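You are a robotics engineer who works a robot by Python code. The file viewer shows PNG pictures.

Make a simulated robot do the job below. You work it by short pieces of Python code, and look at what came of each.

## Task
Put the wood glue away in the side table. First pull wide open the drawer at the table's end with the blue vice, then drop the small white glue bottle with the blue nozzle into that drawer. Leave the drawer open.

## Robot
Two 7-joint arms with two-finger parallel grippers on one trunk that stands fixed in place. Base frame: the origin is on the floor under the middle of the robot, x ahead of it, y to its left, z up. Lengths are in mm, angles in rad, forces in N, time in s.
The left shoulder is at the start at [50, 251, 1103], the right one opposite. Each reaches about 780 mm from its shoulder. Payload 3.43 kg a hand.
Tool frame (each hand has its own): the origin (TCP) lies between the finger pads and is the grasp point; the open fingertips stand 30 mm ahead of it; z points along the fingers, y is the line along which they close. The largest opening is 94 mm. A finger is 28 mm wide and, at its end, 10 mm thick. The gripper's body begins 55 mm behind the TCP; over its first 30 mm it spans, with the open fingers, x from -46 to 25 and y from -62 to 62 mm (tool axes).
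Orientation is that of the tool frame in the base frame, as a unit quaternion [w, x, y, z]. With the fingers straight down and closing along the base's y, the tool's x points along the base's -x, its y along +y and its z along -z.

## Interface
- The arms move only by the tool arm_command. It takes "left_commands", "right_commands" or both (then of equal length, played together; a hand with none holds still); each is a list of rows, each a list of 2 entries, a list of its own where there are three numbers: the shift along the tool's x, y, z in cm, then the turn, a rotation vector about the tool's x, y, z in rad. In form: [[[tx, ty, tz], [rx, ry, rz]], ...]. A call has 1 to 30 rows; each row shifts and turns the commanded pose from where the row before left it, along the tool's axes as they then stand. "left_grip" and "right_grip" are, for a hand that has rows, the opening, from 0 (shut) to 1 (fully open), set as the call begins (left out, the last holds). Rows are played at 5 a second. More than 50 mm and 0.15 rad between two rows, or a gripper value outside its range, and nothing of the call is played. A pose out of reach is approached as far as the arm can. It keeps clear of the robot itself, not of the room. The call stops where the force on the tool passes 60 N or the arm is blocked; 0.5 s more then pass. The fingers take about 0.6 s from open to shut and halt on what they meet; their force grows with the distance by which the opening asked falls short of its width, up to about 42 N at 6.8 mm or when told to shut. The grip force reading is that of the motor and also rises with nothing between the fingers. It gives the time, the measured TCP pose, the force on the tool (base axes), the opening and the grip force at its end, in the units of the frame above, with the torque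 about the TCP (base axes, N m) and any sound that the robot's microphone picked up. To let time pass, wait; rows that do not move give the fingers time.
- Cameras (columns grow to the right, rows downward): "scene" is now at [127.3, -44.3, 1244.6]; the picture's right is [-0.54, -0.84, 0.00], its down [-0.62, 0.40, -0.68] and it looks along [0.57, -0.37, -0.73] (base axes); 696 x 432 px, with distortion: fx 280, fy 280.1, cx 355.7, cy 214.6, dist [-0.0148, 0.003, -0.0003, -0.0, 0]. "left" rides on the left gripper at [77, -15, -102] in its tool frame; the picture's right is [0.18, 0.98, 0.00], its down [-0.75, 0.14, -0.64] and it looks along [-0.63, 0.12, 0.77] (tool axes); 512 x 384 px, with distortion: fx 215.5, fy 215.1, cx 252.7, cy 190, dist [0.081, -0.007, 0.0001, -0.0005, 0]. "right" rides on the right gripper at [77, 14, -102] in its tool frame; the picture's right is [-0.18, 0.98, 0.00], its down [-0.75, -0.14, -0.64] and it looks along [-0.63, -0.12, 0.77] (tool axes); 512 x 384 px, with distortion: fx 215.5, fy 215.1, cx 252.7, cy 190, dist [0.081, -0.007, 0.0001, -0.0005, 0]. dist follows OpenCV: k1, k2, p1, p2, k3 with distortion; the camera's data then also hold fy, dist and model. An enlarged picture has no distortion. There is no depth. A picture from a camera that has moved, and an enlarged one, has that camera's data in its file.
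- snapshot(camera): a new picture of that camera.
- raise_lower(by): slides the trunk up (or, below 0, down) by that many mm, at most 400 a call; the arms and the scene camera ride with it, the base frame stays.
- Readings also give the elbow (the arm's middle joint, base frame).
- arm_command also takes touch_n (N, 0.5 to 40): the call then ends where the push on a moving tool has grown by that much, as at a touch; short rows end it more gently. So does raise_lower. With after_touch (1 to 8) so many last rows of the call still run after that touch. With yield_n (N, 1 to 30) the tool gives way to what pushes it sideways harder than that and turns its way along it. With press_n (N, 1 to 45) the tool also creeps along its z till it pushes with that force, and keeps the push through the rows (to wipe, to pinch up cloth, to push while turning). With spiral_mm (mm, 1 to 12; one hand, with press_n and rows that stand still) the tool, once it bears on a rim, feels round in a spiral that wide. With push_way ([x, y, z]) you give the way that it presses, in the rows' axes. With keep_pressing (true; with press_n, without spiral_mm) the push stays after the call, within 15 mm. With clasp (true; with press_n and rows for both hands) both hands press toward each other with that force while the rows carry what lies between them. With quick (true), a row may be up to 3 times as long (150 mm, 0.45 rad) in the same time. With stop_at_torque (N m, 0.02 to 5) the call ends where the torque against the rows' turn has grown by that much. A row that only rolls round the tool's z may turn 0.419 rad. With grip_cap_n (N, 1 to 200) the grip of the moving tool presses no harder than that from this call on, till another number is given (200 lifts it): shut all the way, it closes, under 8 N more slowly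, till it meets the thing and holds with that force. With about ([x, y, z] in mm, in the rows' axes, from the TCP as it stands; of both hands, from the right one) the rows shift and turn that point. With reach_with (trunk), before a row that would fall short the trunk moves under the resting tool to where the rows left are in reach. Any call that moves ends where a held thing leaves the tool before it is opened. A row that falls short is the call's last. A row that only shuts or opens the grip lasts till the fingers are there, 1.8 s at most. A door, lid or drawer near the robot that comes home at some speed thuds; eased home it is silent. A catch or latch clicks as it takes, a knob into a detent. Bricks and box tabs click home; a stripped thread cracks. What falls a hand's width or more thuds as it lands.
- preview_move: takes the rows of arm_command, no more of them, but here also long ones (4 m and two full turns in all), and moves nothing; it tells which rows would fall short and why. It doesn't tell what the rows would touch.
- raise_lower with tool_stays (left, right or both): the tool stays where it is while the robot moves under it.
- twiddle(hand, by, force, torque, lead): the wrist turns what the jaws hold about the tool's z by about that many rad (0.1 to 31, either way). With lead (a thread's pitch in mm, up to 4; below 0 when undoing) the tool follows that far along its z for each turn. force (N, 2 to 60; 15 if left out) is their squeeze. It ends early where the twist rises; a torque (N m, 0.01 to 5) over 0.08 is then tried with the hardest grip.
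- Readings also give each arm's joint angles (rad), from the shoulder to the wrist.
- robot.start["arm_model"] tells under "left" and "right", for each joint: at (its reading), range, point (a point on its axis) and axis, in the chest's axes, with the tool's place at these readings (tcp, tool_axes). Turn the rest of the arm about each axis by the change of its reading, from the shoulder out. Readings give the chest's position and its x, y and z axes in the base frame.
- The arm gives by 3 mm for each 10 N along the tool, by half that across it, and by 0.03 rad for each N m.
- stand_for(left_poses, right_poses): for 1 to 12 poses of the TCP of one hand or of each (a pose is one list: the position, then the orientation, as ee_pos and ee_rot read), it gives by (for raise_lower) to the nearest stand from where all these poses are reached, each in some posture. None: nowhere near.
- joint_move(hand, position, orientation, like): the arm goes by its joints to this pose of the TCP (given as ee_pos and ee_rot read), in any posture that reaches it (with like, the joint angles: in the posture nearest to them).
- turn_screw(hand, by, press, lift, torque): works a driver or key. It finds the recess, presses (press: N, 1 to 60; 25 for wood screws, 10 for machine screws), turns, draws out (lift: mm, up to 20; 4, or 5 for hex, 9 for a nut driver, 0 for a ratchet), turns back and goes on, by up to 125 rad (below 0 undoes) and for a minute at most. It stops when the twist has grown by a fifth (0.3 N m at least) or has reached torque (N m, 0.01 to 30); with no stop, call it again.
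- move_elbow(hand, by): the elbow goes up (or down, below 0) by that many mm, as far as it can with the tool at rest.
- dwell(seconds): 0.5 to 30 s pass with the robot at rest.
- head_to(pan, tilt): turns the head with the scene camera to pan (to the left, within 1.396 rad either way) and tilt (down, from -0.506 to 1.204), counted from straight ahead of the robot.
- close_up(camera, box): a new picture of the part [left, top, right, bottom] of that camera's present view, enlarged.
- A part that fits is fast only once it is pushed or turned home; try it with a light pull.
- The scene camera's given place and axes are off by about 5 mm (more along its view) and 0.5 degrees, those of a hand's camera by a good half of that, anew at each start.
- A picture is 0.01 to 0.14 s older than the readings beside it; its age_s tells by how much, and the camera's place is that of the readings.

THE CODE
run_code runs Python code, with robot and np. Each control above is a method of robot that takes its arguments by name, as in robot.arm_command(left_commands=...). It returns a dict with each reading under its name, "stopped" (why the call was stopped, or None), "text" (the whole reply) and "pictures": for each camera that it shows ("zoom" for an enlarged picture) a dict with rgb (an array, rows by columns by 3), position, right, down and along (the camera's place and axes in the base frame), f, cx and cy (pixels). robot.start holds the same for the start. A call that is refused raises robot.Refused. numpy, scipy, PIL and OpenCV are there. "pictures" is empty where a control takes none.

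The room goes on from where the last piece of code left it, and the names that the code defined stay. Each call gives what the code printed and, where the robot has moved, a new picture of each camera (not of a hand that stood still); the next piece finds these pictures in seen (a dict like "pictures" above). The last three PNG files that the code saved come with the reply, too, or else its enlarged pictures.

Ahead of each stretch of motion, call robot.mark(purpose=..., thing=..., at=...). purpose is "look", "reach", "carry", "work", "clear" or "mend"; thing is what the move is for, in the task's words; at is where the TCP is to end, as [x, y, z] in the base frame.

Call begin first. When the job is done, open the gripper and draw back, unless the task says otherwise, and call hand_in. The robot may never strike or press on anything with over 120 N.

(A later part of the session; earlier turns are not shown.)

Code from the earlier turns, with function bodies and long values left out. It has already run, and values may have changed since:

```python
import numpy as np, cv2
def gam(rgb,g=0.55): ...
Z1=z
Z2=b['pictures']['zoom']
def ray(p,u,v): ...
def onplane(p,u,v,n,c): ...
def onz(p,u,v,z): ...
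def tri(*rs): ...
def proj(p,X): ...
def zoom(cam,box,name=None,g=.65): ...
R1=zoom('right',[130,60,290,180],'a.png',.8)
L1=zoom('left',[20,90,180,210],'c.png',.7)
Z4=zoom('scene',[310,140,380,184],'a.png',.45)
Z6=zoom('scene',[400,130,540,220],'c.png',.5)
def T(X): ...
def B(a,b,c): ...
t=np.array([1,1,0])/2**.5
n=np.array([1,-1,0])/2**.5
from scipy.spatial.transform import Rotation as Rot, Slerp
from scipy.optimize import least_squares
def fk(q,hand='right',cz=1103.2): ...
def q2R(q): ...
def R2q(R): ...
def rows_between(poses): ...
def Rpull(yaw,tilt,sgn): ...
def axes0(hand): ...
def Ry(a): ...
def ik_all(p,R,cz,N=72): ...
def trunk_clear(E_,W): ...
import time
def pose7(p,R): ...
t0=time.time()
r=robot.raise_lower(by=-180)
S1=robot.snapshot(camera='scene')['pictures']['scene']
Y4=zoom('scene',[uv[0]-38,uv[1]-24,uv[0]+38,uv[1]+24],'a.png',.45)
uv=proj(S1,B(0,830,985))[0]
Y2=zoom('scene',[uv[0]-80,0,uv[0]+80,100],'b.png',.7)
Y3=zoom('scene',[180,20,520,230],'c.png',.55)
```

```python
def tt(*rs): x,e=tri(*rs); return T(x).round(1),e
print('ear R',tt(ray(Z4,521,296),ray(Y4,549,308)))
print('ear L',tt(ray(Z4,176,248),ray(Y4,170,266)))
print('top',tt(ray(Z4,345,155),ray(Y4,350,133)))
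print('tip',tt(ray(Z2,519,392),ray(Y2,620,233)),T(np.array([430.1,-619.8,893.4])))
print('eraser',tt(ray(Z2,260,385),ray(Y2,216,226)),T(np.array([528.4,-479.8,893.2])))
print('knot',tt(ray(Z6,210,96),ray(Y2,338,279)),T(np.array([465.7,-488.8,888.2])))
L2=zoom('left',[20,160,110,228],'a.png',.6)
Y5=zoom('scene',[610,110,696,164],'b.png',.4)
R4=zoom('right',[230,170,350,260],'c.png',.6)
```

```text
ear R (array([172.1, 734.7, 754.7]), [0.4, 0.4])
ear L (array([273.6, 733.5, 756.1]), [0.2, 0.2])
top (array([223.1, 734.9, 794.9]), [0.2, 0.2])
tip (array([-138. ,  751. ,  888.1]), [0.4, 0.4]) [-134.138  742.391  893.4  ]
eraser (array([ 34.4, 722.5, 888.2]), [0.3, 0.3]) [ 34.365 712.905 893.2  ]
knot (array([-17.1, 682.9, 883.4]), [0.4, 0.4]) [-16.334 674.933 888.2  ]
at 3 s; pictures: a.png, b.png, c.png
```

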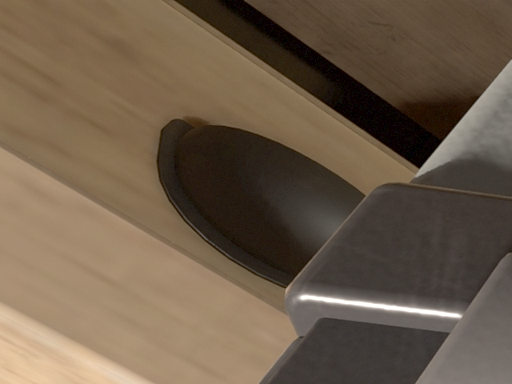

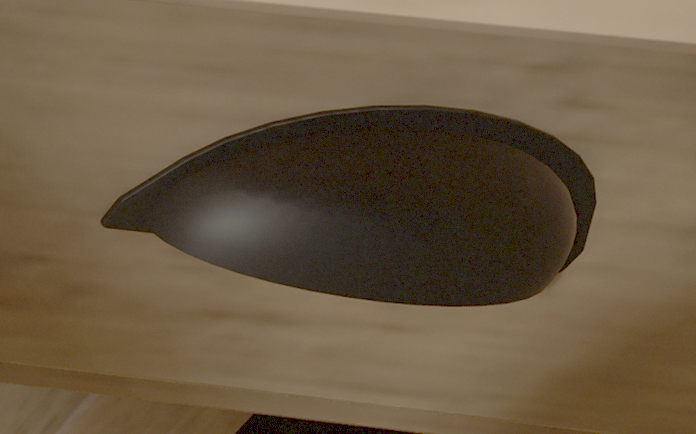

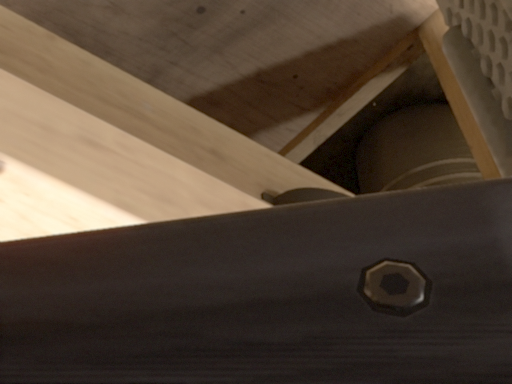

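```python
obs={'tip':[('s',Z2,519,392),('s',Y2,620,233),('r',R1,111,268)],
'eraser':[('s',Z2,260,385),('s',Y2,216,226),('r',R1,366,360)],
'knot':[('s',Z6,210,96),('s',Y2,338,279),('r',R1,332,278)],
'spot':[('s',Z2,333,371),('r',R1,279,360)],
'earR':[('s',Z4,521,296),('s',Y4,549,308),('l',L1,238,169),('l',L2,176,120),('r',R4,267,191)],
'earL':[('s',Z4,176,248),('s',Y4,170,266)],
'sh1':[('s',Z1,462,410),('s',Y3,385.5,383.5),('l',L1,269,99),('r',R1,386,250.5)],
'sh2':[('s',Y3,341,405),('l',L1,350,72),('r',R1,451.5,238.5)]}
def corr(p,c):
    A=np.c_[p['right'],p['down'],p['along']]; A2=A@Rot.from_rotvec(c[3:]).as_matrix()
    q=dict(p); q['position']=np.array(p['position'])+A@c[:3]; q['right'],q['down'],q['along']=A2.T; return q
def bundle(obs):
    names=list(obs); X0=np.array([tri(*[ray(p,u,v) for _,p,u,v in obs[k]])[0] for k in names])
    sg=np.r_[3,3,5,[.006]*3,2,2,3,[.004]*3,2,2,3,[.004]*3]
    def f(x):
        C=dict(zip('srl',(x[:18]*sg).reshape(3,6))); X=x[18:].reshape(-1,3); res=list(x[:18])
        for k,Xi in zip(names,X):
            for c,p,u,v in obs[k]:
                res+=list((proj(corr(p,C[c]),Xi)[0]-[u,v])/p['f']/.0015)
        return res
    o=least_squares(f,np.r_[np.zeros(18),X0.ravel()])
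    C=dict(zip('srl',(o.x[:18]*sg).reshape(3,6))); print(o.x[:18].round(1),o.cost)
    cov=np.sqrt(np.diag(np.linalg.inv(o.jac.T@o.jac)))[18:].reshape(-1,3)
    for k,Xi,c in zip(names,o.x[18:].reshape(-1,3),cov): print(k,T(Xi).round(1),c.round(1))
    return C,dict(zip(names,o.x[18:].reshape(-1,3)))
C,PX=bundle(obs)
cen=(PX['earR']+PX['earL'])/2; print(T(cen))
for p,pts in((Y4,[(190,280),(240,312),(320,327),(400,331),(480,322),(520,305)]),(Z4,[(195,262),(250,305),(320,323),(400,327),(470,315),(497,295)])):
    print([ (T(onz(corr(p,C['s']),u,v,cen[2]))-T(cen))[:2].round(1) for u,v in pts])
print('dome top',T(onplane(corr(Y4,C['s']),350,156,n,cen@n))-T(cen),'flange top',T(onplane(corr(Y4,C['s']),350,134,n,cen@n))-T(cen))
print('front bottom',T(onplane(corr(Y3,C['s']),103,191,n,cen@n)),T(onplane(corr(Y3,C['s']),604,246,n,cen@n)))
```

```text
[ -0.7   1.    4.1  -1.4   0.6  -1.1   4.4  -4.    3.6  -5.1 -10.   -8.4
  -4.6   3.1  -7.9  -4.   11.5   9.5] 1815.3545618212179
tip [-140.3  780.2  861.4] [2.6 2.9 3.1]
eraser [ 37.7 741.4 863.4] [2.6 2.3 2.6]
knot [-15.4 701.5 858.9] [2.4 2.3 2.6]
spot [-12.3 786.4 853.6] [3.1 2.8 3.4]
earR [180.4 743.1 728.4] [2.9 2.3 2.6]
earL [275.2 737.8 735.2] [6.5 3.9 4.5]
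sh1 [164.9 998.5 208.9] [6.1 5.  8.4]
sh2 [237.1 888.9 193.8] [5.9 4.2 8.1]
[227.812 740.427 731.789]
[array([42.5, -2.4]), array([ 25. , -16.1]), array([  2.9, -19. ]), array([-17.6, -16.4]), array([-36.5,  -7.1]), array([-44.7,   4.1])]
[array([41.4, -3.3]), array([ 20.8, -18.6]), array([ -0.4, -21.9]), array([-22.8, -18.6]), array([-40.8,  -9. ]), array([-46.4,   1.4])]
dome top [-1.292 -0.    36.103] flange top [-1.455  0.    41.604]
front bottom [535.048 740.427 684.423] [-88.259 740.427 692.635]
at 3 s; pictures: none, as the robot has not moved
```

```python
import itertools
for k in ('sh1','sh2','earR'):
    for a_,b_ in itertools.combinations(obs[k],2): print(k,a_[0],b_[0],tt(ray(*a_[1:]),ray(*b_[1:])))
del obs['sh1'],obs['sh2']
C,PX=bundle(obs)
cen=(PX['earR']+PX['earL'])/2; print(T(cen))
for p,pts in((Y4,[(190,280),(240,312),(320,327),(400,331),(480,322),(520,305)]),(Z4,[(195,262),(250,305),(320,323),(400,327),(470,315),(497,295)])):
    print([ (T(onz(corr(p,C['s']),u,v,cen[2]))-T(cen))[:2].round(1) for u,v in pts])
print('dome top',T(onplane(corr(Y4,C['s']),350,156,n,cen@n))-T(cen),'flange top',T(onplane(corr(Y4,C['s']),350,134,n,cen@n))-T(cen))
print('front bottom',T(onplane(corr(Y3,C['s']),103,191,n,cen@n)),T(onplane(corr(Y3,C['s']),604,246,n,cen@n)))
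```

```text
sh1 s s (array([133.3, 781.8, 463.3]), [56.8, 56.8])
sh1 s l (array([ 132. , 1011.4,  294.2]), [3.1, 3.1])
sh1 s r (array([108.4, 796.7, 522. ]), [5.0, 5.0])
sh1 s l (array([ 163.1, 1065.1,  155.3]), [53.1, 53.1])
sh1 s r (array([176.6, 903.9, 261.2]), [0.3, 0.3])
sh1 l r (array([126.1, 817.8, 508.4]), [23.2, 23.2])
sh2 s l (array([204.2, 794.7, 351.7]), [44.4, 44.4])
sh2 s r (array([249.5, 828.9, 261.4]), [0.4, 0.4])
sh2 l r (array([175.2, 755.5, 473.7]), [0.3, 0.3])
earR s s (array([172.1, 734.7, 754.7]), [0.4, 0.4])
earR s l (array([170.5, 713.4, 769.5]), [2.4, 2.4])
earR s l (array([174.6, 749.2, 738.7]), [3.6, 3.6])
earR s r (array([169. , 721.2, 762.2]), [2.9, 2.9])
earR s l (array([170.7, 719.6, 761.6]), [1.8, 1.8])
earR s l (array([170.9, 716. , 761.6]), [3.4, 3.4])
earR s r (array([168.1, 719.7, 761.3]), [1.2, 1.2])
earR l l (array([172.9, 732.3, 746.8]), [0.5, 0.5])
earR l r (array([172.3, 724.1, 754.8]), [0.5, 0.5])
earR l r (array([173.5, 724.9, 752.5]), [0.2, 0.2])
[-0.2  0.6  0.5 -0.9 -0.3 -0.8 -0.2  0.1  0.2 -0.1 -0.4  0.4  0.1  0.2
 -0.5 -0.4  0.3  0.3] 3.0372877345928084
tip [-135.1  750.9  882.6] [2.5 2.9 3.1]
eraser [ 36.9 720.2 882.6] [2.5 2.3 2.6]
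knot [-14.8 681.  878.1] [2.4 2.3 2.7]
spot [-12.2 757.3 878.2] [2.9 2.7 3.3]
earR [173.6 727.5 751.3] [2.8 2.3 2.5]
earL [275.  728.6 750.7] [6.5 3.9 4.5]
[224.308 728.059 751.016]
[array([43. , -6.2]), array([ 25.5, -20. ]), array([  3.6, -23.1]), array([-16.7, -20.6]), array([-35.5, -11.6]), array([-43.6,  -0.5])]
[array([43.6, -4.9]), array([ 23.1, -20.2]), array([  1.9, -23.6]), array([-20.3, -20.4]), array([-38.2, -11. ]), array([-43.8,  -0.6])]
dome top [ 0.452  0.    33.797] flange top [ 0.26   0.    39.278]
front bottom [533.262 728.059 703.091] [-88.491 728.059 708.368]
at 3 s; pictures: none, as the robot has not moved
```

```python
q_now=np.array(r['right_joint angles']); cz=924.1
for yaw,tilt in((15,0),(20,3),(30,3)):
    R=Rpull(yaw,tilt,-1); out=[]
    for D in (0,300,350,375,400,425,450):
        ps=[pose7(B(228,724-D,769)-30*R[:,2],R)]
        out.append(robot.stand_for(right_poses=ps)['by'])
    print(yaw,tilt,out)
HP=np.array([[x,y,30] for x in(-14,14) for y in(-57,57)]+[[x,y,z] for x in(-46,25) for y in(-62,62) for z in(-55,-85)]+[[100,14,-102],[85,-15,-90],[85,45,-90]],float)
def handpts(p,R): return p+HP@R.T
def TT(P): return np.c_[P@t,P@n,P[:,2]]
Rg=Rpull(20,3,-1); pre=B(228,724,769)-(30+110)*Rg[:,2]
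print(T(pre))
sol=[x for x in ik_all(pre,Rg,cz) if x[0][5]<0]
for x in sol: print(x[0],T(x[1]).round(),round(x[3],2))
qg=max(sol,key=lambda x:x[3])[0]
for a in np.linspace(0,1,11):
    p,R,pts=fk(q_now+a*(qg-q_now),cz=cz); h=TT(handpts(p,R)); line=np.array(r['right_ee_pos'])*(1-a)+a*pre
    print(round(a,1),T(p).round(),'maxn',h[:,1].max().round(),'minz',h[:,2].min().round(),'elb',T(pts[3]).round(),'dev',np.linalg.norm(p-line).round())
```

```text
15 0 [0.0, 0.0, 0.0, 0.0, 0.0, 100.0, None]
20 3 [0.0, 0.0, 0.0, 0.0, 0.0, 100.0, 100.0]
30 3 [0.0, 0.0, 0.0, 0.0, 100.0, 100.0, 100.0]
[180.117 592.623 762.115]
[ 1.802  0.533 -2.515  1.919  0.021 -1.736  0.826] [-59. 496. 968.] 0.05
[ 1.75   0.588 -2.436  1.919 -0.04  -1.735  0.752] [-72. 501. 955.] 0.13
[ 1.692  0.64  -2.35   1.919 -0.101 -1.73   0.679] [-85. 505. 940.] 0.22
[ 1.625  0.687 -2.258  1.919 -0.16  -1.721  0.606] [-97. 508. 924.] 0.29
[ 1.551  0.729 -2.158  1.919 -0.219 -1.707  0.534] [-109.  509.  908.] 0.3
[ 1.468  0.765 -2.05   1.919 -0.277 -1.689  0.463] [-120.  509.  892.] 0.32
[ 1.378  0.794 -1.935  1.919 -0.333 -1.667  0.394] [-130.  507.  875.] 0.34
[ 1.281  0.815 -1.814  1.919 -0.387 -1.642  0.326] [-139.  504.  857.] 0.37
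[ 1.179  0.827 -1.688  1.919 -0.439 -1.613  0.259] [-147.  499.  840.] 0.39
[ 1.075  0.831 -1.559  1.919 -0.49  -1.58   0.194] [-154.  493.  822.] 0.43
[ 0.972  0.826 -1.431  1.919 -0.538 -1.545  0.131] [-160.  486.  804.] 0.46
[ 0.871  0.811 -1.306  1.919 -0.583 -1.506  0.07 ] [-165.  477.  787.] 0.5
[ 0.775  0.789 -1.185  1.919 -0.627 -1.465  0.01 ] [-168.  467.  770.] 0.54
[ 0.686  0.759 -1.072  1.919 -0.668 -1.421 -0.048] [-171.  456.  754.] 0.59
[ 0.605  0.722 -0.965  1.919 -0.707 -1.375 -0.105] [-172.  444.  738.] 0.59
[ 0.532  0.679 -0.867  1.919 -0.743 -1.327 -0.161] [-172.  431.  723.] 0.59
[ 0.467  0.631 -0.775  1.919 -0.777 -1.277 -0.215] [-170.  417.  709.] 0.59
[ 0.41   0.579 -0.691  1.919 -0.809 -1.225 -0.269] [-168.  403.  695.] 0.59
[ 0.36   0.523 -0.613  1.919 -0.839 -1.172 -0.322] [-164.  387.  683.] 0.59
[ 0.316  0.464 -0.541  1.919 -0.865 -1.117 -0.374] [-159.  372.  672.] 0.59
[ 0.278  0.402 -0.474  1.919 -0.89  -1.062 -0.426] [-153.  355.  662.] 0.59
[ 0.246  0.339 -0.41   1.919 -0.912 -1.005 -0.479] [-145.  339.  654.] 0.59
[ 0.219  0.273 -0.35   1.919 -0.93  -0.947 -0.532] [-137.  322.  647.] 0.59
[ 0.196  0.206 -0.293  1.919 -0.946 -0.889 -0.586] [-128.  306.  641.] 0.59
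[ 0.177  0.139 -0.239  1.919 -0.959 -0.83  -0.641] [-118.  289.  637.] 0.54
[ 0.162  0.07  -0.185  1.919 -0.967 -0.77  -0.699] [-107.  273.  634.] 0.47
[ 0.151  0.    -0.133  1.919 -0.97  -0.71  -0.76 ] [-95. 257. 633.] 0.4
[ 0.143 -0.07  -0.082  1.919 -0.968 -0.65  -0.825] [-82. 241. 633.] 0.33
[ 0.139 -0.14  -0.031  1.919 -0.959 -0.591 -0.896] [-69. 226. 635.] 0.26
[ 0.139 -0.21   0.021  1.919 -0.94  -0.532 -0.975] [-56. 212. 639.] 0.19
[ 0.142 -0.281  0.073  1.919 -0.91  -0.474 -1.066] [-42. 198. 643.] 0.12
[ 0.15  -0.351  0.127  1.919 -0.862 -0.418 -1.172] [-28. 186. 650.] 0.05
0.0 [ -65.  538. 1002.] maxn 615.0 minz 972.0 elb [-300.  410. 1084.] dev 1.0
0.1 [-33. 572. 963.] maxn 640.0 minz 916.0 elb [-321.  418. 1046.] dev 32.0
0.2 [  1. 602. 936.] maxn 652.0 minz 876.0 elb [-335.  425. 1006.] dev 58.0
0.3 [ 34. 629. 916.] maxn 686.0 minz 851.0 elb [-341.  432.  964.] dev 80.0
0.4 [ 63. 653. 901.] maxn 715.0 minz 839.0 elb [-338.  438.  922.] dev 98.0
0.5 [ 87. 672. 885.] maxn 734.0 minz 818.0 elb [-327.  443.  881.] dev 110.0
0.6 [108. 682. 866.] maxn 748.0 minz 805.0 elb [-308.  447.  842.] dev 114.0
0.7 [128. 681. 842.] maxn 745.0 minz 765.0 elb [-282.  449.  808.] dev 107.0
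0.8 [147. 666. 814.] maxn 725.0 minz 724.0 elb [-250.  450.  778.] dev 86.0
0.9 [165. 637. 787.] maxn 685.0 minz 701.0 elb [-212.  448.  755.] dev 50.0
1.0 [180. 593. 762.] maxn 628.0 minz 695.0 elb [-172.  444.  738.] dev 0.0
at 3 s; pictures: scene
```

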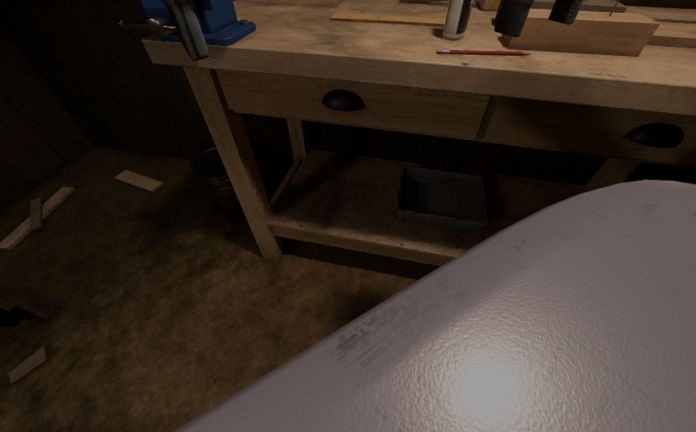

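```python
def resample(poses,dmax=40,amax=.13,ease=True):
    P=np.array([p for p,_ in poses]); Rs=Rot.from_matrix([R for _,R in poses])
    c=np.r_[0,np.cumsum(np.maximum(np.linalg.norm(np.diff(P,axis=0),axis=1)/dmax,(Rs[:-1].inv()*Rs[1:]).magnitude()/amax)+1e-9)]
    N=max(1,int(np.ceil(c[-1])))
    w=np.ones(N)
    if ease and N>=2: w=np.r_[.5,np.ones(N-1),.5]
    u=np.clip(np.r_[0,np.cumsum(w)]/w.sum()*c[-1],0,c[-1])
    Pn=np.c_[[np.interp(u,c,P[:,i]) for i in range(3)]].T; Rn=Slerp(c,Rs)(u).as_matrix()
    return list(zip(Pn,Rn))
def curpose(r): return (np.array(r['right_ee_pos']),q2R(r['right_ee_rot']))
qg=np.array([0.41,0.579,-0.691,1.919,-0.809,-1.225,-0.269])
def qpath(x,a): return q_now+a*(qg-q_now)+4*a*(1-a)*(x[:7]+(2*a-1)*x[7:])
def cost(x):
    res=list(x*1.0); prev=None
    for a in np.linspace(0,1,17):
        p,R,pts=fk(qpath(x,a),cz=cz); h=TT(handpts(p,R))
        res.append(max(0,h[:,1].max()-628)*.1); res.append(max(0,762-p[2])*.05); res.append(max(0,p@t-182)*.03)
        if prev is not None: res+=list((p-prev[0])*.02)+list(Rot.from_matrix(prev[1].T@R).as_rotvec()*2)
        prev=(p,R)
    return res
o=least_squares(cost,np.zeros(14),max_nfev=30)
for a in np.linspace(0,1,11):
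    q=qpath(o.x,a);p,R,pts=fk(q,cz=cz); h=TT(handpts(p,R)); print(q,T(p).round(),h[:,1].max().round(),T(pts[3]).round())
cur=curpose(r)
path=[cur]+[fk(qpath(o.x,a),cz=cz)[:2] for a in np.linspace(0,1,41)[1:-1]]+[(pre,Rg)]
path=resample(path); print(len(path))
ext=[(B(228,724-D,769)-30*Rg[:,2],Rg) for D in (0,200,300,350,400,450)]
print(robot.preview_move(right_commands=rows_between(path+ext))['text'])
```

```text
[-0.066  2.108  0.531  1.641 -0.965  1.916 -2.796] [ -65.  538. 1002.] 615.0 [-300.  410. 1084.]
[-0.073  1.955  0.524  1.676 -0.836  1.709 -2.481] [-29. 535. 976.] 616.0 [-316.  424. 1043.]
[-0.082  1.795  0.475  1.741 -0.752  1.466 -2.196] [  7. 533. 949.] 605.0 [-329.  434.  997.]
[-0.087  1.628  0.389  1.824 -0.705  1.191 -1.933] [ 43. 533. 921.] 618.0 [-337.  437.  947.]
[-0.083  1.46   0.274  1.913 -0.687  0.89  -1.688] [ 77. 535. 895.] 629.0 [-340.  434.  895.]
[-0.065  1.293  0.135  1.996 -0.692  0.567 -1.455] [107. 539. 871.] 621.0 [-335.  426.  844.]
[-0.029  1.13  -0.021  2.063 -0.713  0.226 -1.228] [132. 545. 851.] 606.0 [-321.  415.  796.]
[ 0.032  0.974 -0.188  2.1   -0.743 -0.129 -1.002] [150. 556. 831.] 621.0 [-297.  403.  754.]
[ 0.122  0.828 -0.36   2.096 -0.773 -0.492 -0.771] [163. 568. 809.] 628.0 [-263.  395.  721.]
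[ 0.246  0.695 -0.53   2.04  -0.798 -0.859 -0.528] [173. 580. 783.] 628.0 [-219.  395.  700.]
[ 0.41   0.579 -0.691  1.919 -0.809 -1.225 -0.269] [180. 593. 762.] 629.0 [-168.  403.  695.]
38
Traceback (most recent call last):
  File "code16", line 29, in <module>
    print(robot.preview_move(right_commands=rows_between(path+ext))['text'])
          ~~~~~~~~~~~~~~~~~~^^^^^^^^^^^^^^^^^^^^^^^^^^^^^^^^^^^^^^^
Refused: the rows must be a list of 1 to 30 entries
at 3 s; pictures: none, as the robot has not moved
```

```python
pp=path[::2]+([path[-1]] if len(path)%2==0 else [])
print(len(pp)-1,Rot.from_matrix(cur[1].T@Rg).magnitude())
print(robot.preview_move(right_commands=rows_between(pp+ext))['text'])
print(robot.preview_move(right_commands=rows_between(pp))['text'])
```

```text
19 1.910677648903999
right hand would fall short: row 19, 25 (row 19: the arm would meet the robot's body; short by 4.0 mm and 0.07 rad; the last pose is in reach with the trunk moved by 100.0 mm; with reach_with the robot looks for a place from which the rows are in reach)
right hand would fall short: row 19 (row 19: the arm would meet the robot's body; short by 4.0 mm and 0.07 rad; another posture of the arm reaches the last pose; with reach_with the robot looks for a place from which the rows are in reach)
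at 3 s; pictures: scene
```

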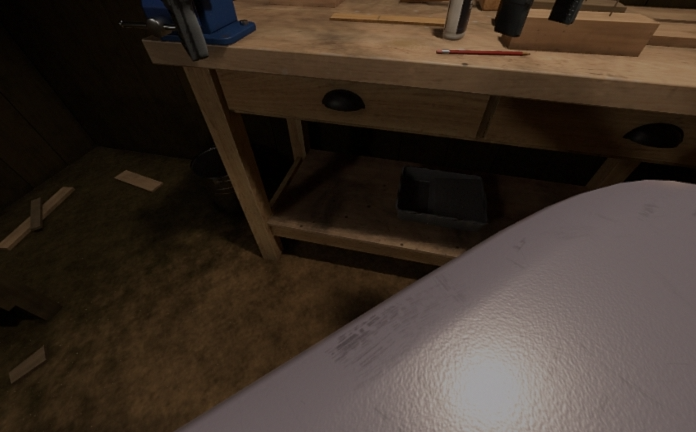

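```python
def show(r):
    p,R=curpose(r)
    print('stopped',r['stopped'],'| tcp',T(p).round(1),'tip',T(p+30*R[:,2]).round(1),'z',T(R[:,2]),'y',T(R[:,1]))
    print('F',T(np.array(r['right_ft_force'])).round(1),'M',r['right_moment'],'w',r['right_width'],'gf',r['right_finger_force'],'q',r['right_joint angles'],'elb',T(np.array(r['right_elbow'])).round(),'chest',r['chest position'])
    extra=[l for l in r['text'].split('\n') if not l.startswith(('left_','right_','chest','head','trunk','time'))]
    if extra: print(extra)
robot.mark(purpose='reach',thing='cup pull of the drawer at the end with the blue vice',at=pre.round().tolist())
r=robot.arm_command(right_commands=rows_between(path[:27]),right_grip=0.66); show(r)
```

```text
stopped None | tcp [149.9 553.5 833.4] tip [177.5 563.9 839.2] z [0.918 0.345 0.194] y [-0.247  0.882 -0.402]
F [-0.1  0.3  0.5] M [-0.04, -0.02, 0.0] w 62.0 gf 0.1 q [0.019, 0.929, -0.145, 2.101, -0.323, -0.089, -1.459] elb [-291.  396.  743.] chest [0.3, -0.2, 924.4]
["right joints allow a turn about the tool's z of: [6.283, -2.618]"]
at 8 s; pictures: scene, right
```

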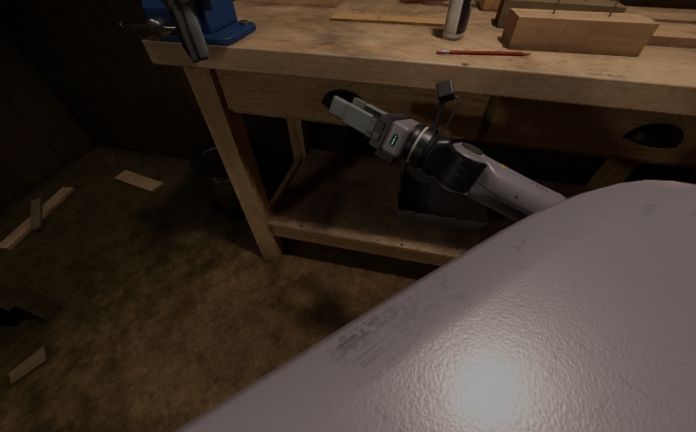

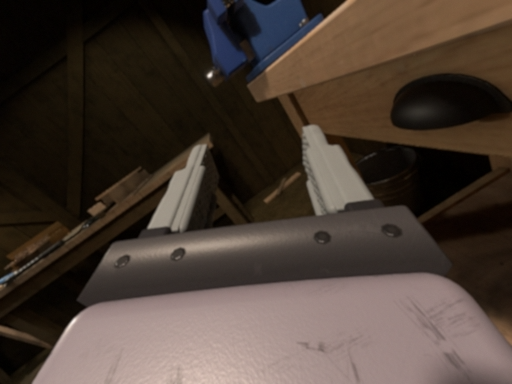

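```python
R5=zoom('right',[380,55,512,154],'a.png',.45)
Y6=zoom('scene',[310,70,520,200],'b.png',.55)
Y7=zoom('scene',[410,0,520,68],'c.png',.7)
q1=np.array(r['right_joint angles']); cur=curpose(r)
for a in np.linspace(0,1,6):
    p,R,pts=fk(q1+a*(qg-q1),cz=cz); h=TT(handpts(p,R)); print(round(a,1),T(p).round(),'maxn',h[:,1].max().round(),h[h[:,1].argmax()].round(),'elb',T(pts[3]).round())
print(robot.preview_move(right_commands=rows_between([cur]+path[27:]+ext))['text'])
```

```text
0.0 [150. 554. 832.] maxn 619.0 [160. 619. 828.] elb [-293.  397.  744.]
0.2 [160. 579. 806.] maxn 641.0 [160. 641. 786.] elb [-272.  397.  729.]
0.4 [168. 595. 785.] maxn 651.0 [161. 651. 751.] elb [-249.  398.  716.]
0.6 [173. 603. 770.] maxn 651.0 [164. 651. 726.] elb [-223.  400.  706.]
0.8 [177. 602. 762.] maxn 643.0 [169. 643. 711.] elb [-196.  401.  699.]
1.0 [180. 593. 762.] maxn 629.0 [177. 629. 707.] elb [-168.  403.  695.]
right hand would fall short: row 17 (row 17: the arm would meet the robot's body; short by 38.0 mm and 0.0 rad; the last pose is in reach with the trunk moved by 100.0 mm; with reach_with the robot looks for a place from which the rows are in reach)
at 8 s; pictures: scene, a.png, b.png, c.png
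```

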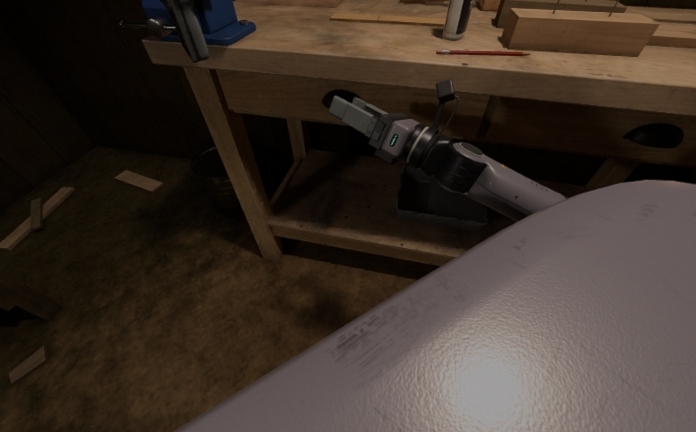

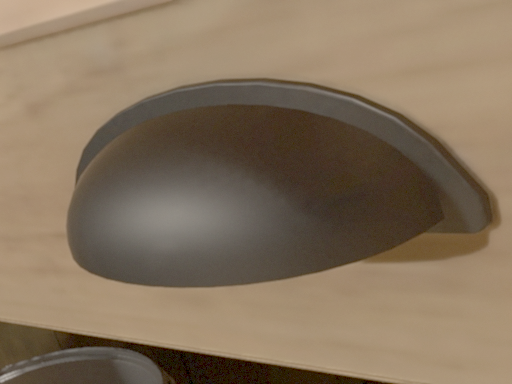

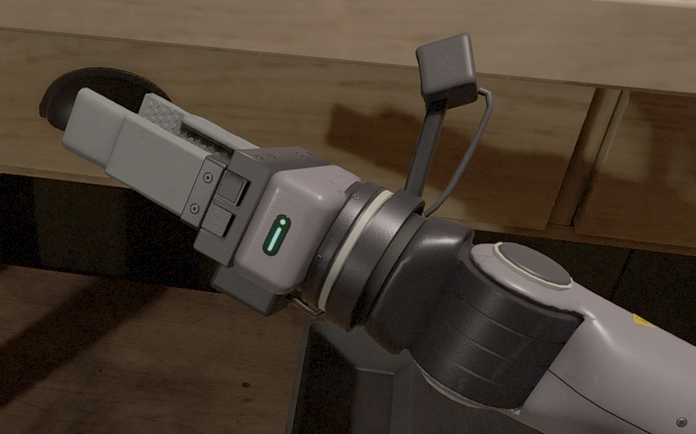

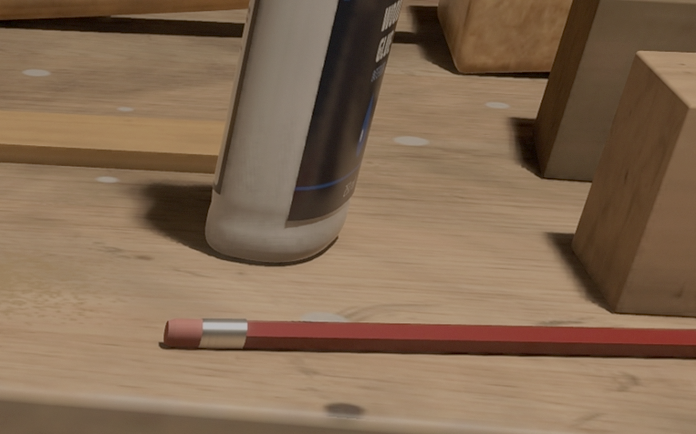

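```python
obs['earR'].append(('r',R5,479,232))
C,PX=bundle(obs)
r=robot.arm_command(right_commands=rows_between(path[26:])); show(r)
Pr=robot.snapshot(camera='right')['pictures']['right']
uv=proj(Pr,B(224,722,765))[0]; print(uv)
R6=zoom('right',[uv[0]-100,max(0,uv[1]-75),uv[0]+100,max(0,uv[1]-75)+150],'a.png',.45)
Y8=zoom('scene',[300,70,440,170],'b.png',.55)
```

```text
[ 0.1  0.4  0.9 -0.8 -0.1 -0.7 -0.9  0.4  0.8 -0.3 -1.   0.5 -0.1  0.2
 -0.6 -0.5 -0.1  0.2] 4.051749100163541
tip [-136.2  753.2  882.2] [2.4 2.3 2.5]
eraser [ 35.9 722.9 882. ] [2.2 1.4 2. ]
knot [-15.8 683.6 877.5] [2.1 1.4 2.1]
spot [-13.4 759.9 877.6] [2.7 1.9 2.8]
earR [172.6 730.7 750.3] [2.4 1.  1.9]
earL [274.1 731.3 750.1] [6.4 3.5 4.3]
stopped None | tcp [180.7 591.8 763.4] tip [190.9 619.9 764.8] z [0.343 0.938 0.048] y [ 0.003  0.05  -0.999]
F [-0.5 -1.9 -0.2] M [0.01, 0.02, -0.04] w 62.0 gf 0.0 q [0.157, 0.007, -0.141, 1.92, -0.965, -0.723, -0.757] elb [-94. 261. 637.] chest [0.3, -0.2, 924.3]
["right joints allow a turn about the tool's z of: [0.175, -3.84]"]
[257.334 100.117]
at 12 s; pictures: scene, right, a.png, b.png
```

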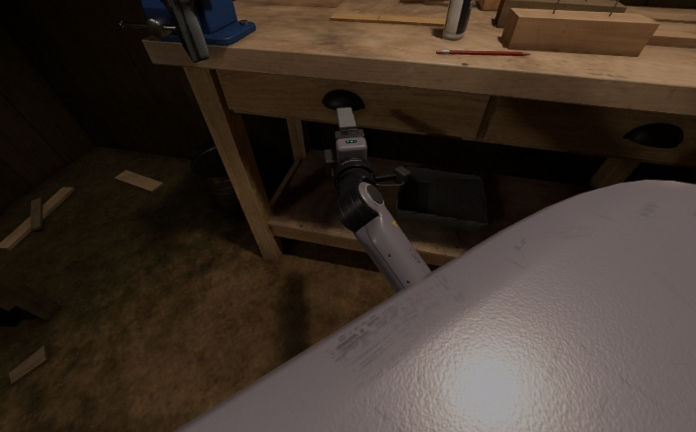

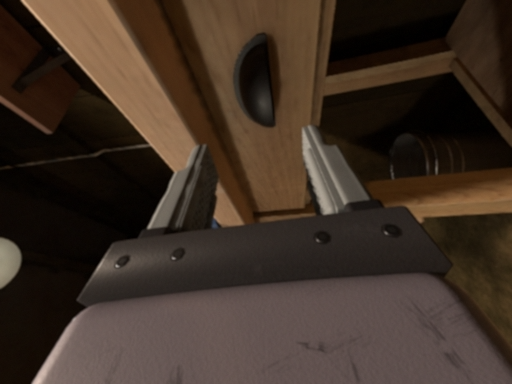

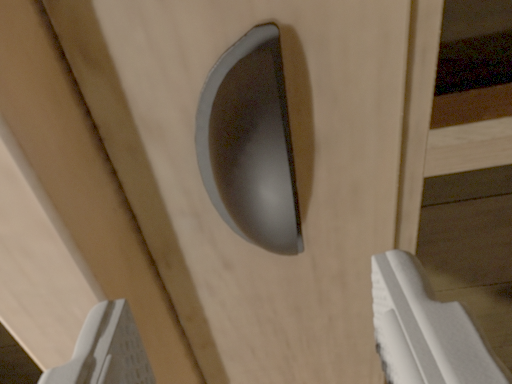

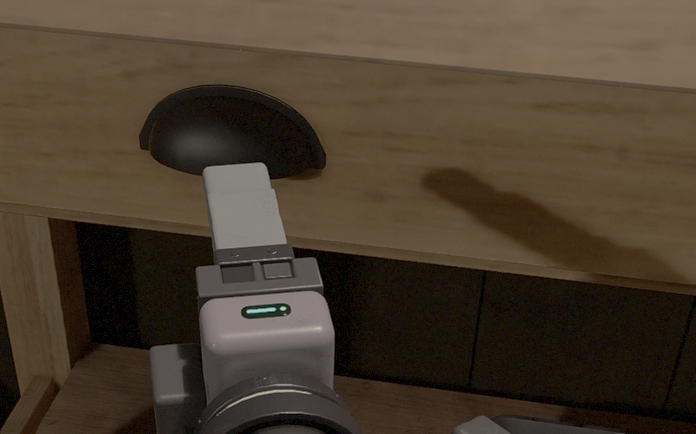

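```python
obs['earR'].append(('r',R6,278,27))
C,PX=bundle(obs)
cen=T(PX['earR'])+[50.7,0,0]; print(cen)
def go(r,targets,dmax=40,amax=.13,ease=True,**kw):
    ps=resample([curpose(r)]+targets,dmax,amax,ease)
    r=robot.arm_command(right_commands=rows_between(ps),**kw); show(r); return r
assert abs(cen[0]-223)<6 and abs(cen[1]-730)<6 and abs(cen[2]-751)<6
tipg=B(cen[0]+8,cen[1]-4.5,cen[2]+17)
pg=tipg-30*Rg[:,2]
robot.mark(purpose='reach',thing='cup pull of the drawer at the end with the blue vice',at=pg.round().tolist())
r=go(r,[(pg-22*Rg[:,2],Rg)],dmax=25)
R7=zoom('right',[170,60,370,210],'a.png',.45)
Y8=zoom('scene',[305,75,385,125],'b.png',.55)
```

```text
[ 0.2  0.3  0.7 -0.7 -0.  -0.6 -0.9  0.   0.6 -0.5 -1.2  0.7 -0.2  0.2
 -0.8 -0.4 -0.2  0.2] 4.4048910349637564
tip [-136.8  752.2  883.3] [1.9 2.3 2.2]
eraser [ 35.  722.3 883. ] [1.7 1.3 1.7]
knot [-16.6 683.  878.5] [1.6 1.4 1.7]
spot [-14.2 759.1 878.7] [2.2 1.8 2.4]
earR [171.7 730.1 751.5] [1.4 0.9 1. ]
earL [273.3 731.3 750.9] [6.3 3.4 4.2]
[222.369 730.077 751.503]
stopped None | tcp [213.3 678.5 767.2] tip [223.6 706.6 768.7] z [0.343 0.938 0.051] y [ 0.003  0.053 -0.999]
F [ 0.2  0.4 -1.2] M [0.02, -0.02, -0.02] w 62.0 gf 0.1 q [0.412, 0.061, -0.072, 1.578, -0.923, -0.614, -0.693] elb [-60. 323. 661.] chest [0.3, -0.2, 924.3]
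["right joints allow a turn about the tool's z of: [0.873, -3.84]"]
at 13 s; pictures: scene, right, a.png, b.png
```

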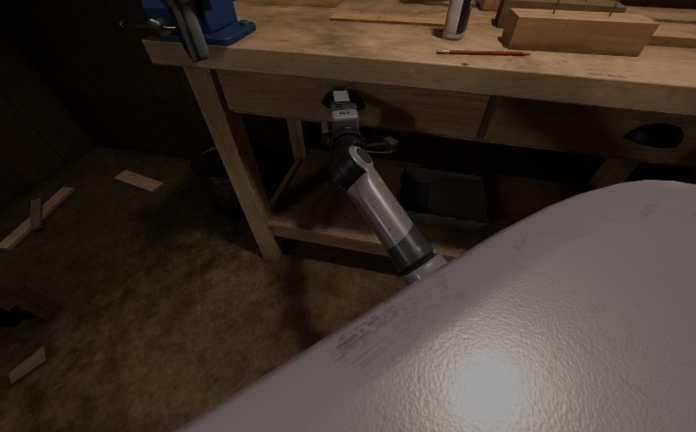

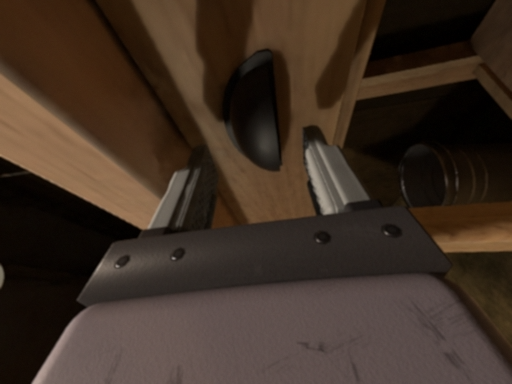

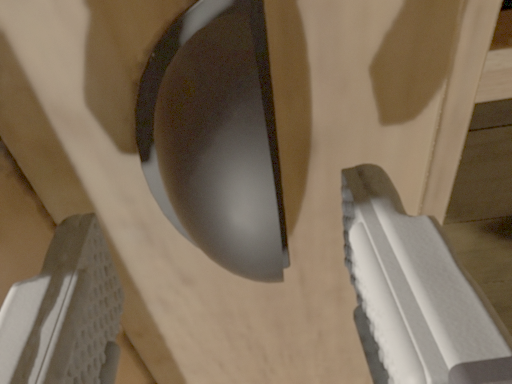

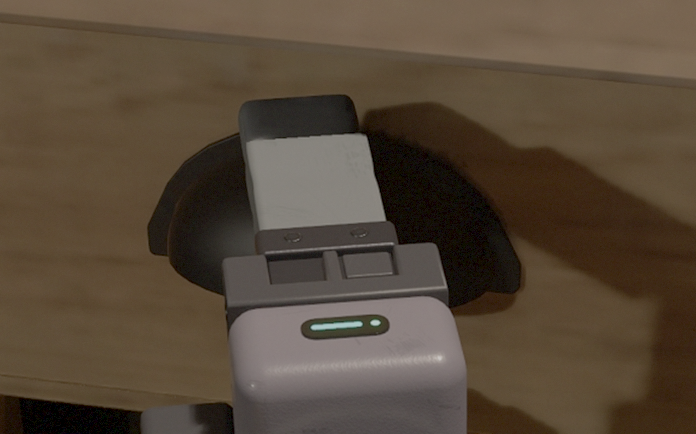

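```python
r=robot.arm_command(right_commands=[[[0,0,d/10],[0,0,0]] for d in (5,5,4,3,2,1.5,1,1,1)],touch_n=3); show(r)
R7=zoom('right',[170,60,370,210],'a.png',.45)
Y8=zoom('scene',[305,75,385,125],'b.png',.55)
```

```text
stopped stopped in row 9 (right hand): the force on the tool changed by as much as was asked; the commanded pose now lies on the row's line, as far along as the tool got | tcp [220.5 695.9 766.7] tip [230.7 724.1 768.1] z [0.342 0.939 0.048] y [-0.001  0.052 -0.999]
F [ 0.9  0.1 -0.2] M [0.0, 0.03, -0.05] w 62.0 gf 0.0 q [0.473, 0.07, -0.059, 1.487, -0.93, -0.585, -0.668] elb [-48. 336. 670.] chest [0.3, -0.2, 924.3]
["right joints allow a turn about the tool's z of: [1.047, -3.84]", "stopped in row 9 (right hand): the force on the tool changed by as much as was asked; the commanded pose now lies on the row's line, as far along as the tool got"]
at 16 s; pictures: scene, right, a.png, b.png
```

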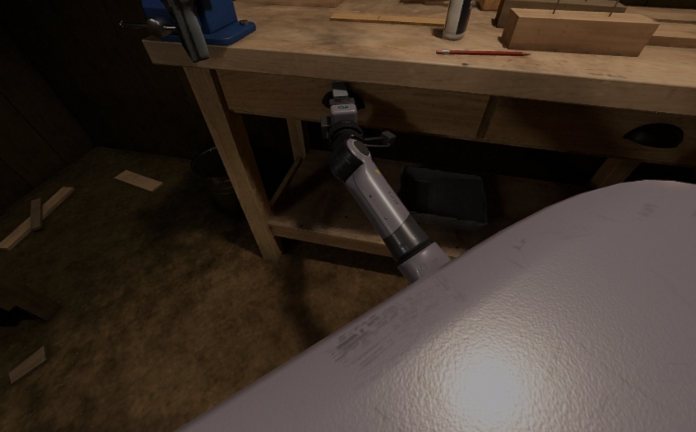

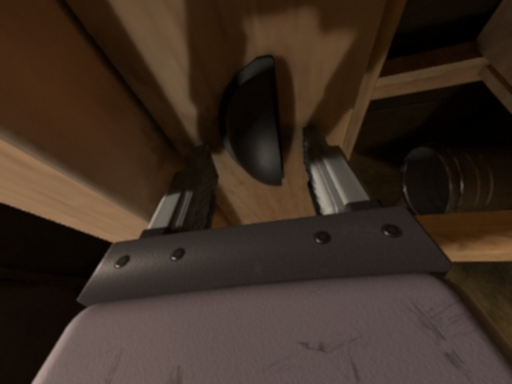

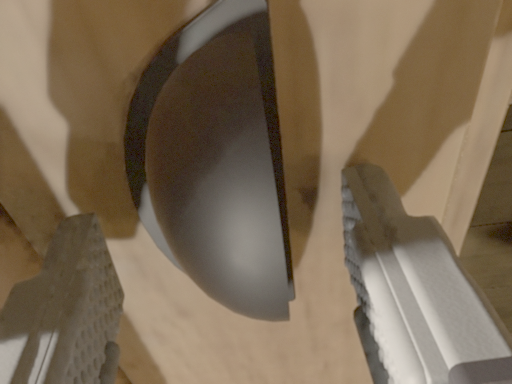

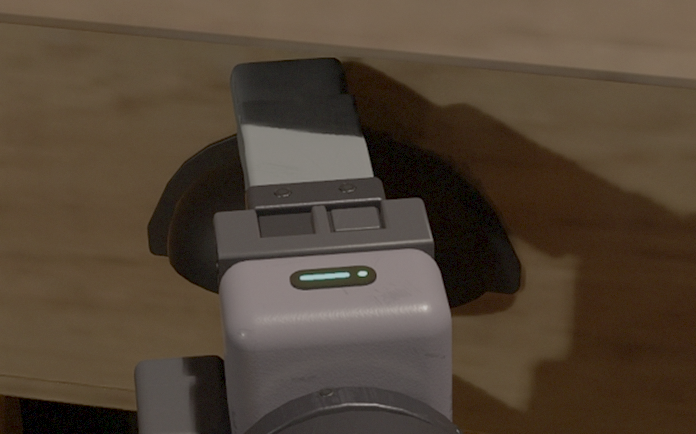

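```python
Z0=[[0,0,0],[0,0,0]]
r=robot.arm_command(right_commands=[Z0],right_grip=0.0); show(r)
R7=zoom('right',[170,60,370,210],'a.png',.45)
Y8=zoom('scene',[305,75,385,125],'b.png',.55)
```

```text
stopped None | tcp [221.3 696.7 767.3] tip [231.6 724.8 768.8] z [0.343 0.938 0.05 ] y [-0.     0.054 -0.999]
F [-0.4  0.4  1. ] M [0.04, 0.1, -0.01] w 35.3 gf 42.1 q [0.473, 0.072, -0.059, 1.487, -0.932, -0.583, -0.667] elb [-48. 336. 670.] chest [0.1, -0.1, 924.4]
["right joints allow a turn about the tool's z of: [1.047, -3.84]"]
at 17 s; pictures: scene, right, a.png, b.png
```

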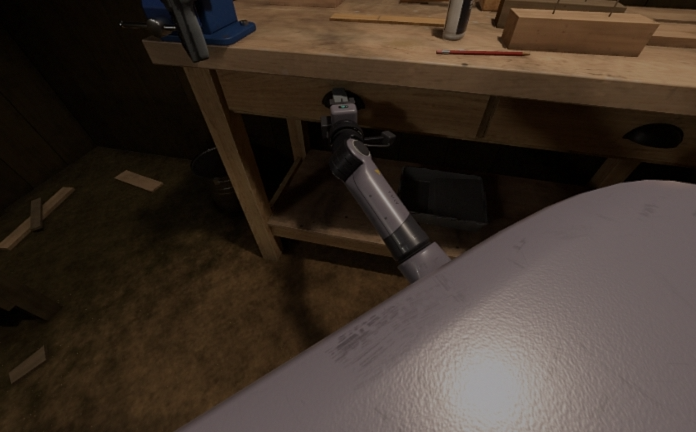

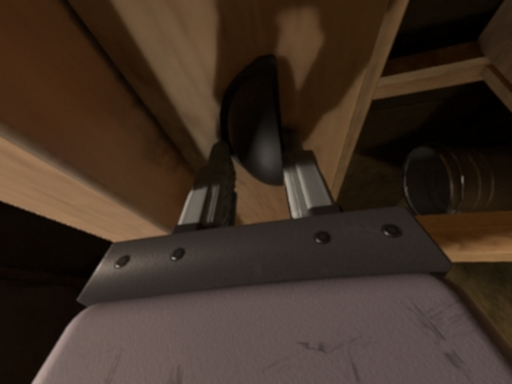

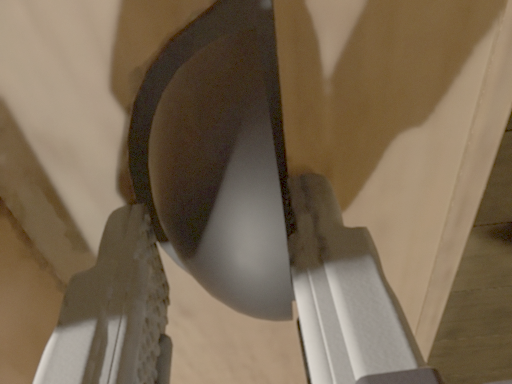

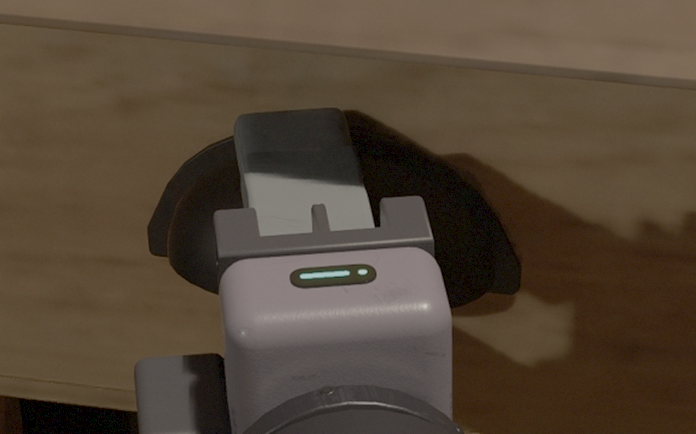

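```python
p0,R0=curpose(r); p_closed=p0.copy()
robot.mark(purpose='work',thing='drawer at the end with the blue vice',at=(p0-350*n).round().tolist())
def line_rows(R,dirv,steps): return [[(R.T@dirv*d/10).tolist(),[0,0,0]] for d in steps]
steps=[2,4,6,9,12]+[14]*9+[10,7,4]; print(sum(steps))
r=robot.arm_command(right_commands=line_rows(Rg,-n,steps)); show(r)
R7=zoom('right',[170,60,370,210],'a.png',.45)
Y8=zoom('scene',[170,50,560,280],'b.png',.55)
```

```text
180
stopped None | tcp [220.9 523.3 768. ] tip [231.3 551.4 769.7] z [0.346 0.937 0.056] y [ 0.001  0.06  -0.998]
F [ 4.5 14.6  5.8] M [-0.14, -0.15, 0.17] w 34.6 gf 42.3 q [0.15, -0.035, -0.377, 1.93, -1.18, -0.904, -0.635] elb [-88. 245. 631.] chest [0.8, 0.3, 925.9]
["right joints allow a turn about the tool's z of: [0.0, -3.84]"]
at 20 s; pictures: scene, right, a.png, b.png
```

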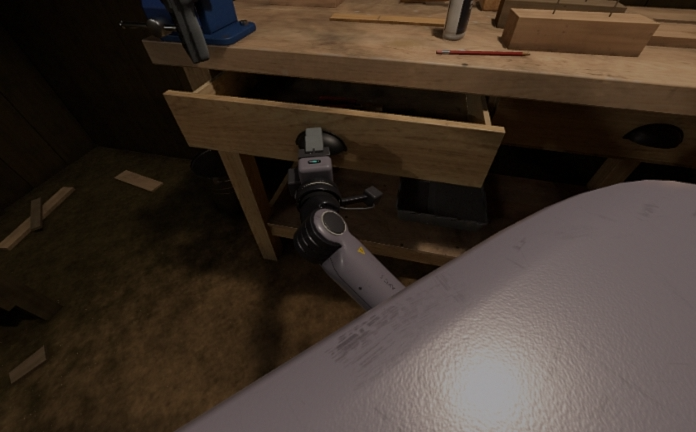

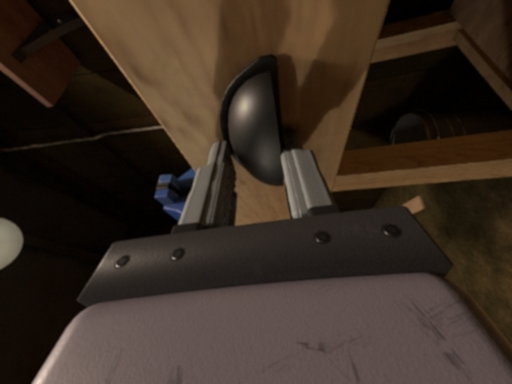

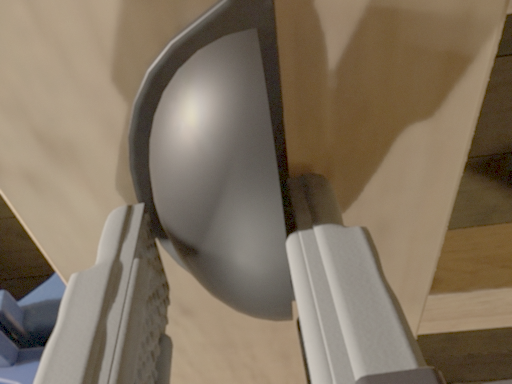

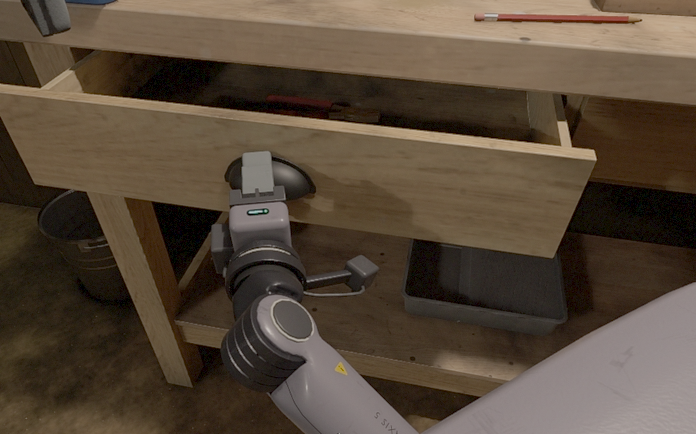

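```python
Y9=zoom('scene',[350,60,520,165],'a.png',.35)
Y10=zoom('scene',[160,45,350,160],'b.png',.35)
print(robot.preview_move(right_commands=line_rows(Rg,-n,[20]*14))['text'])
```

```text
right hand would fall short: row 12, 13, 14 (row 12: the arm would meet the robot's body; short by 19.0 mm and 0.0 rad; the last pose is in reach with the trunk moved by 100.0 mm; with reach_with the robot looks for a place from which the rows are in reach)
at 20 s; pictures: scene, a.png, b.png
```

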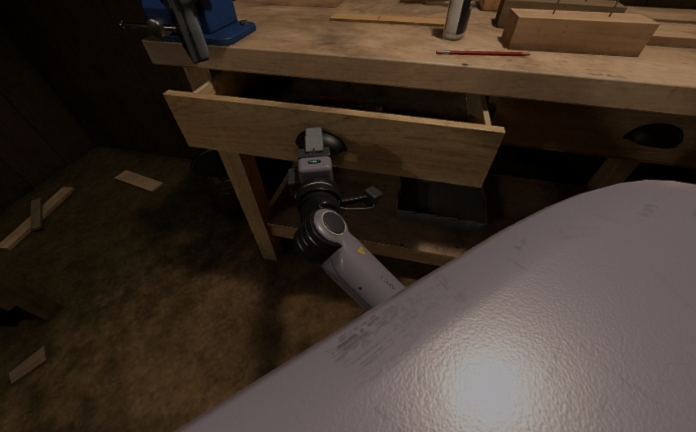

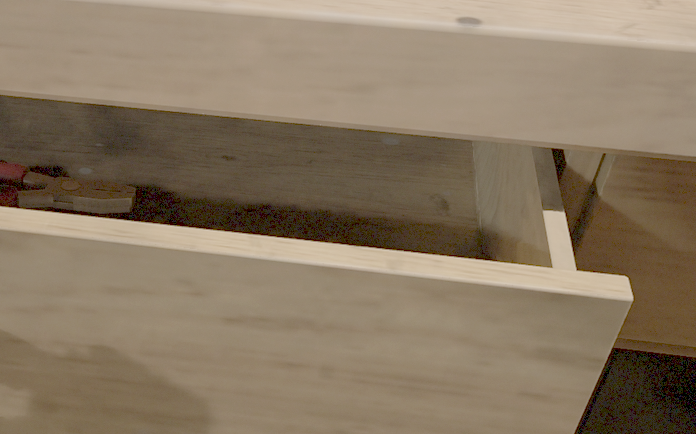

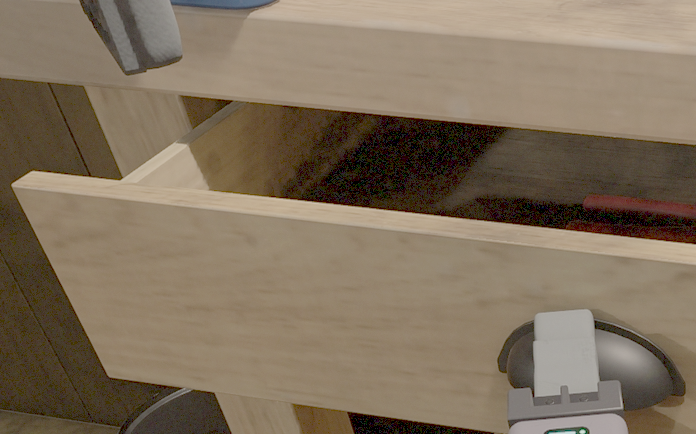

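```python
r=robot.arm_command(right_commands=line_rows(Rg,-n,[5]*30),touch_n=10); show(r)
print('out',(p_closed-curpose(r)[0])@n)
R7=zoom('right',[170,60,370,210],'a.png',.45)
Y8=zoom('scene',[100,50,600,360],'b.png',.5)
```

```text
stopped None | tcp [220.9 373.8 766.9] tip [231.3 401.9 768.6] z [0.346 0.937 0.056] y [ 0.001  0.06  -0.998]
F [ 4.1 14.1  2.5] M [-0.18, -0.09, 0.19] w 34.6 gf 42.0 q [0.176, 0.056, -0.956, 2.037, -1.374, -1.464, -0.531] elb [-97. 260. 633.] chest [1.5, -0.6, 924.2]
["right joints allow a turn about the tool's z of: [0.175, -2.618]"]
out 322.9356669678962
at 27 s; pictures: scene, right, a.png, b.png
```

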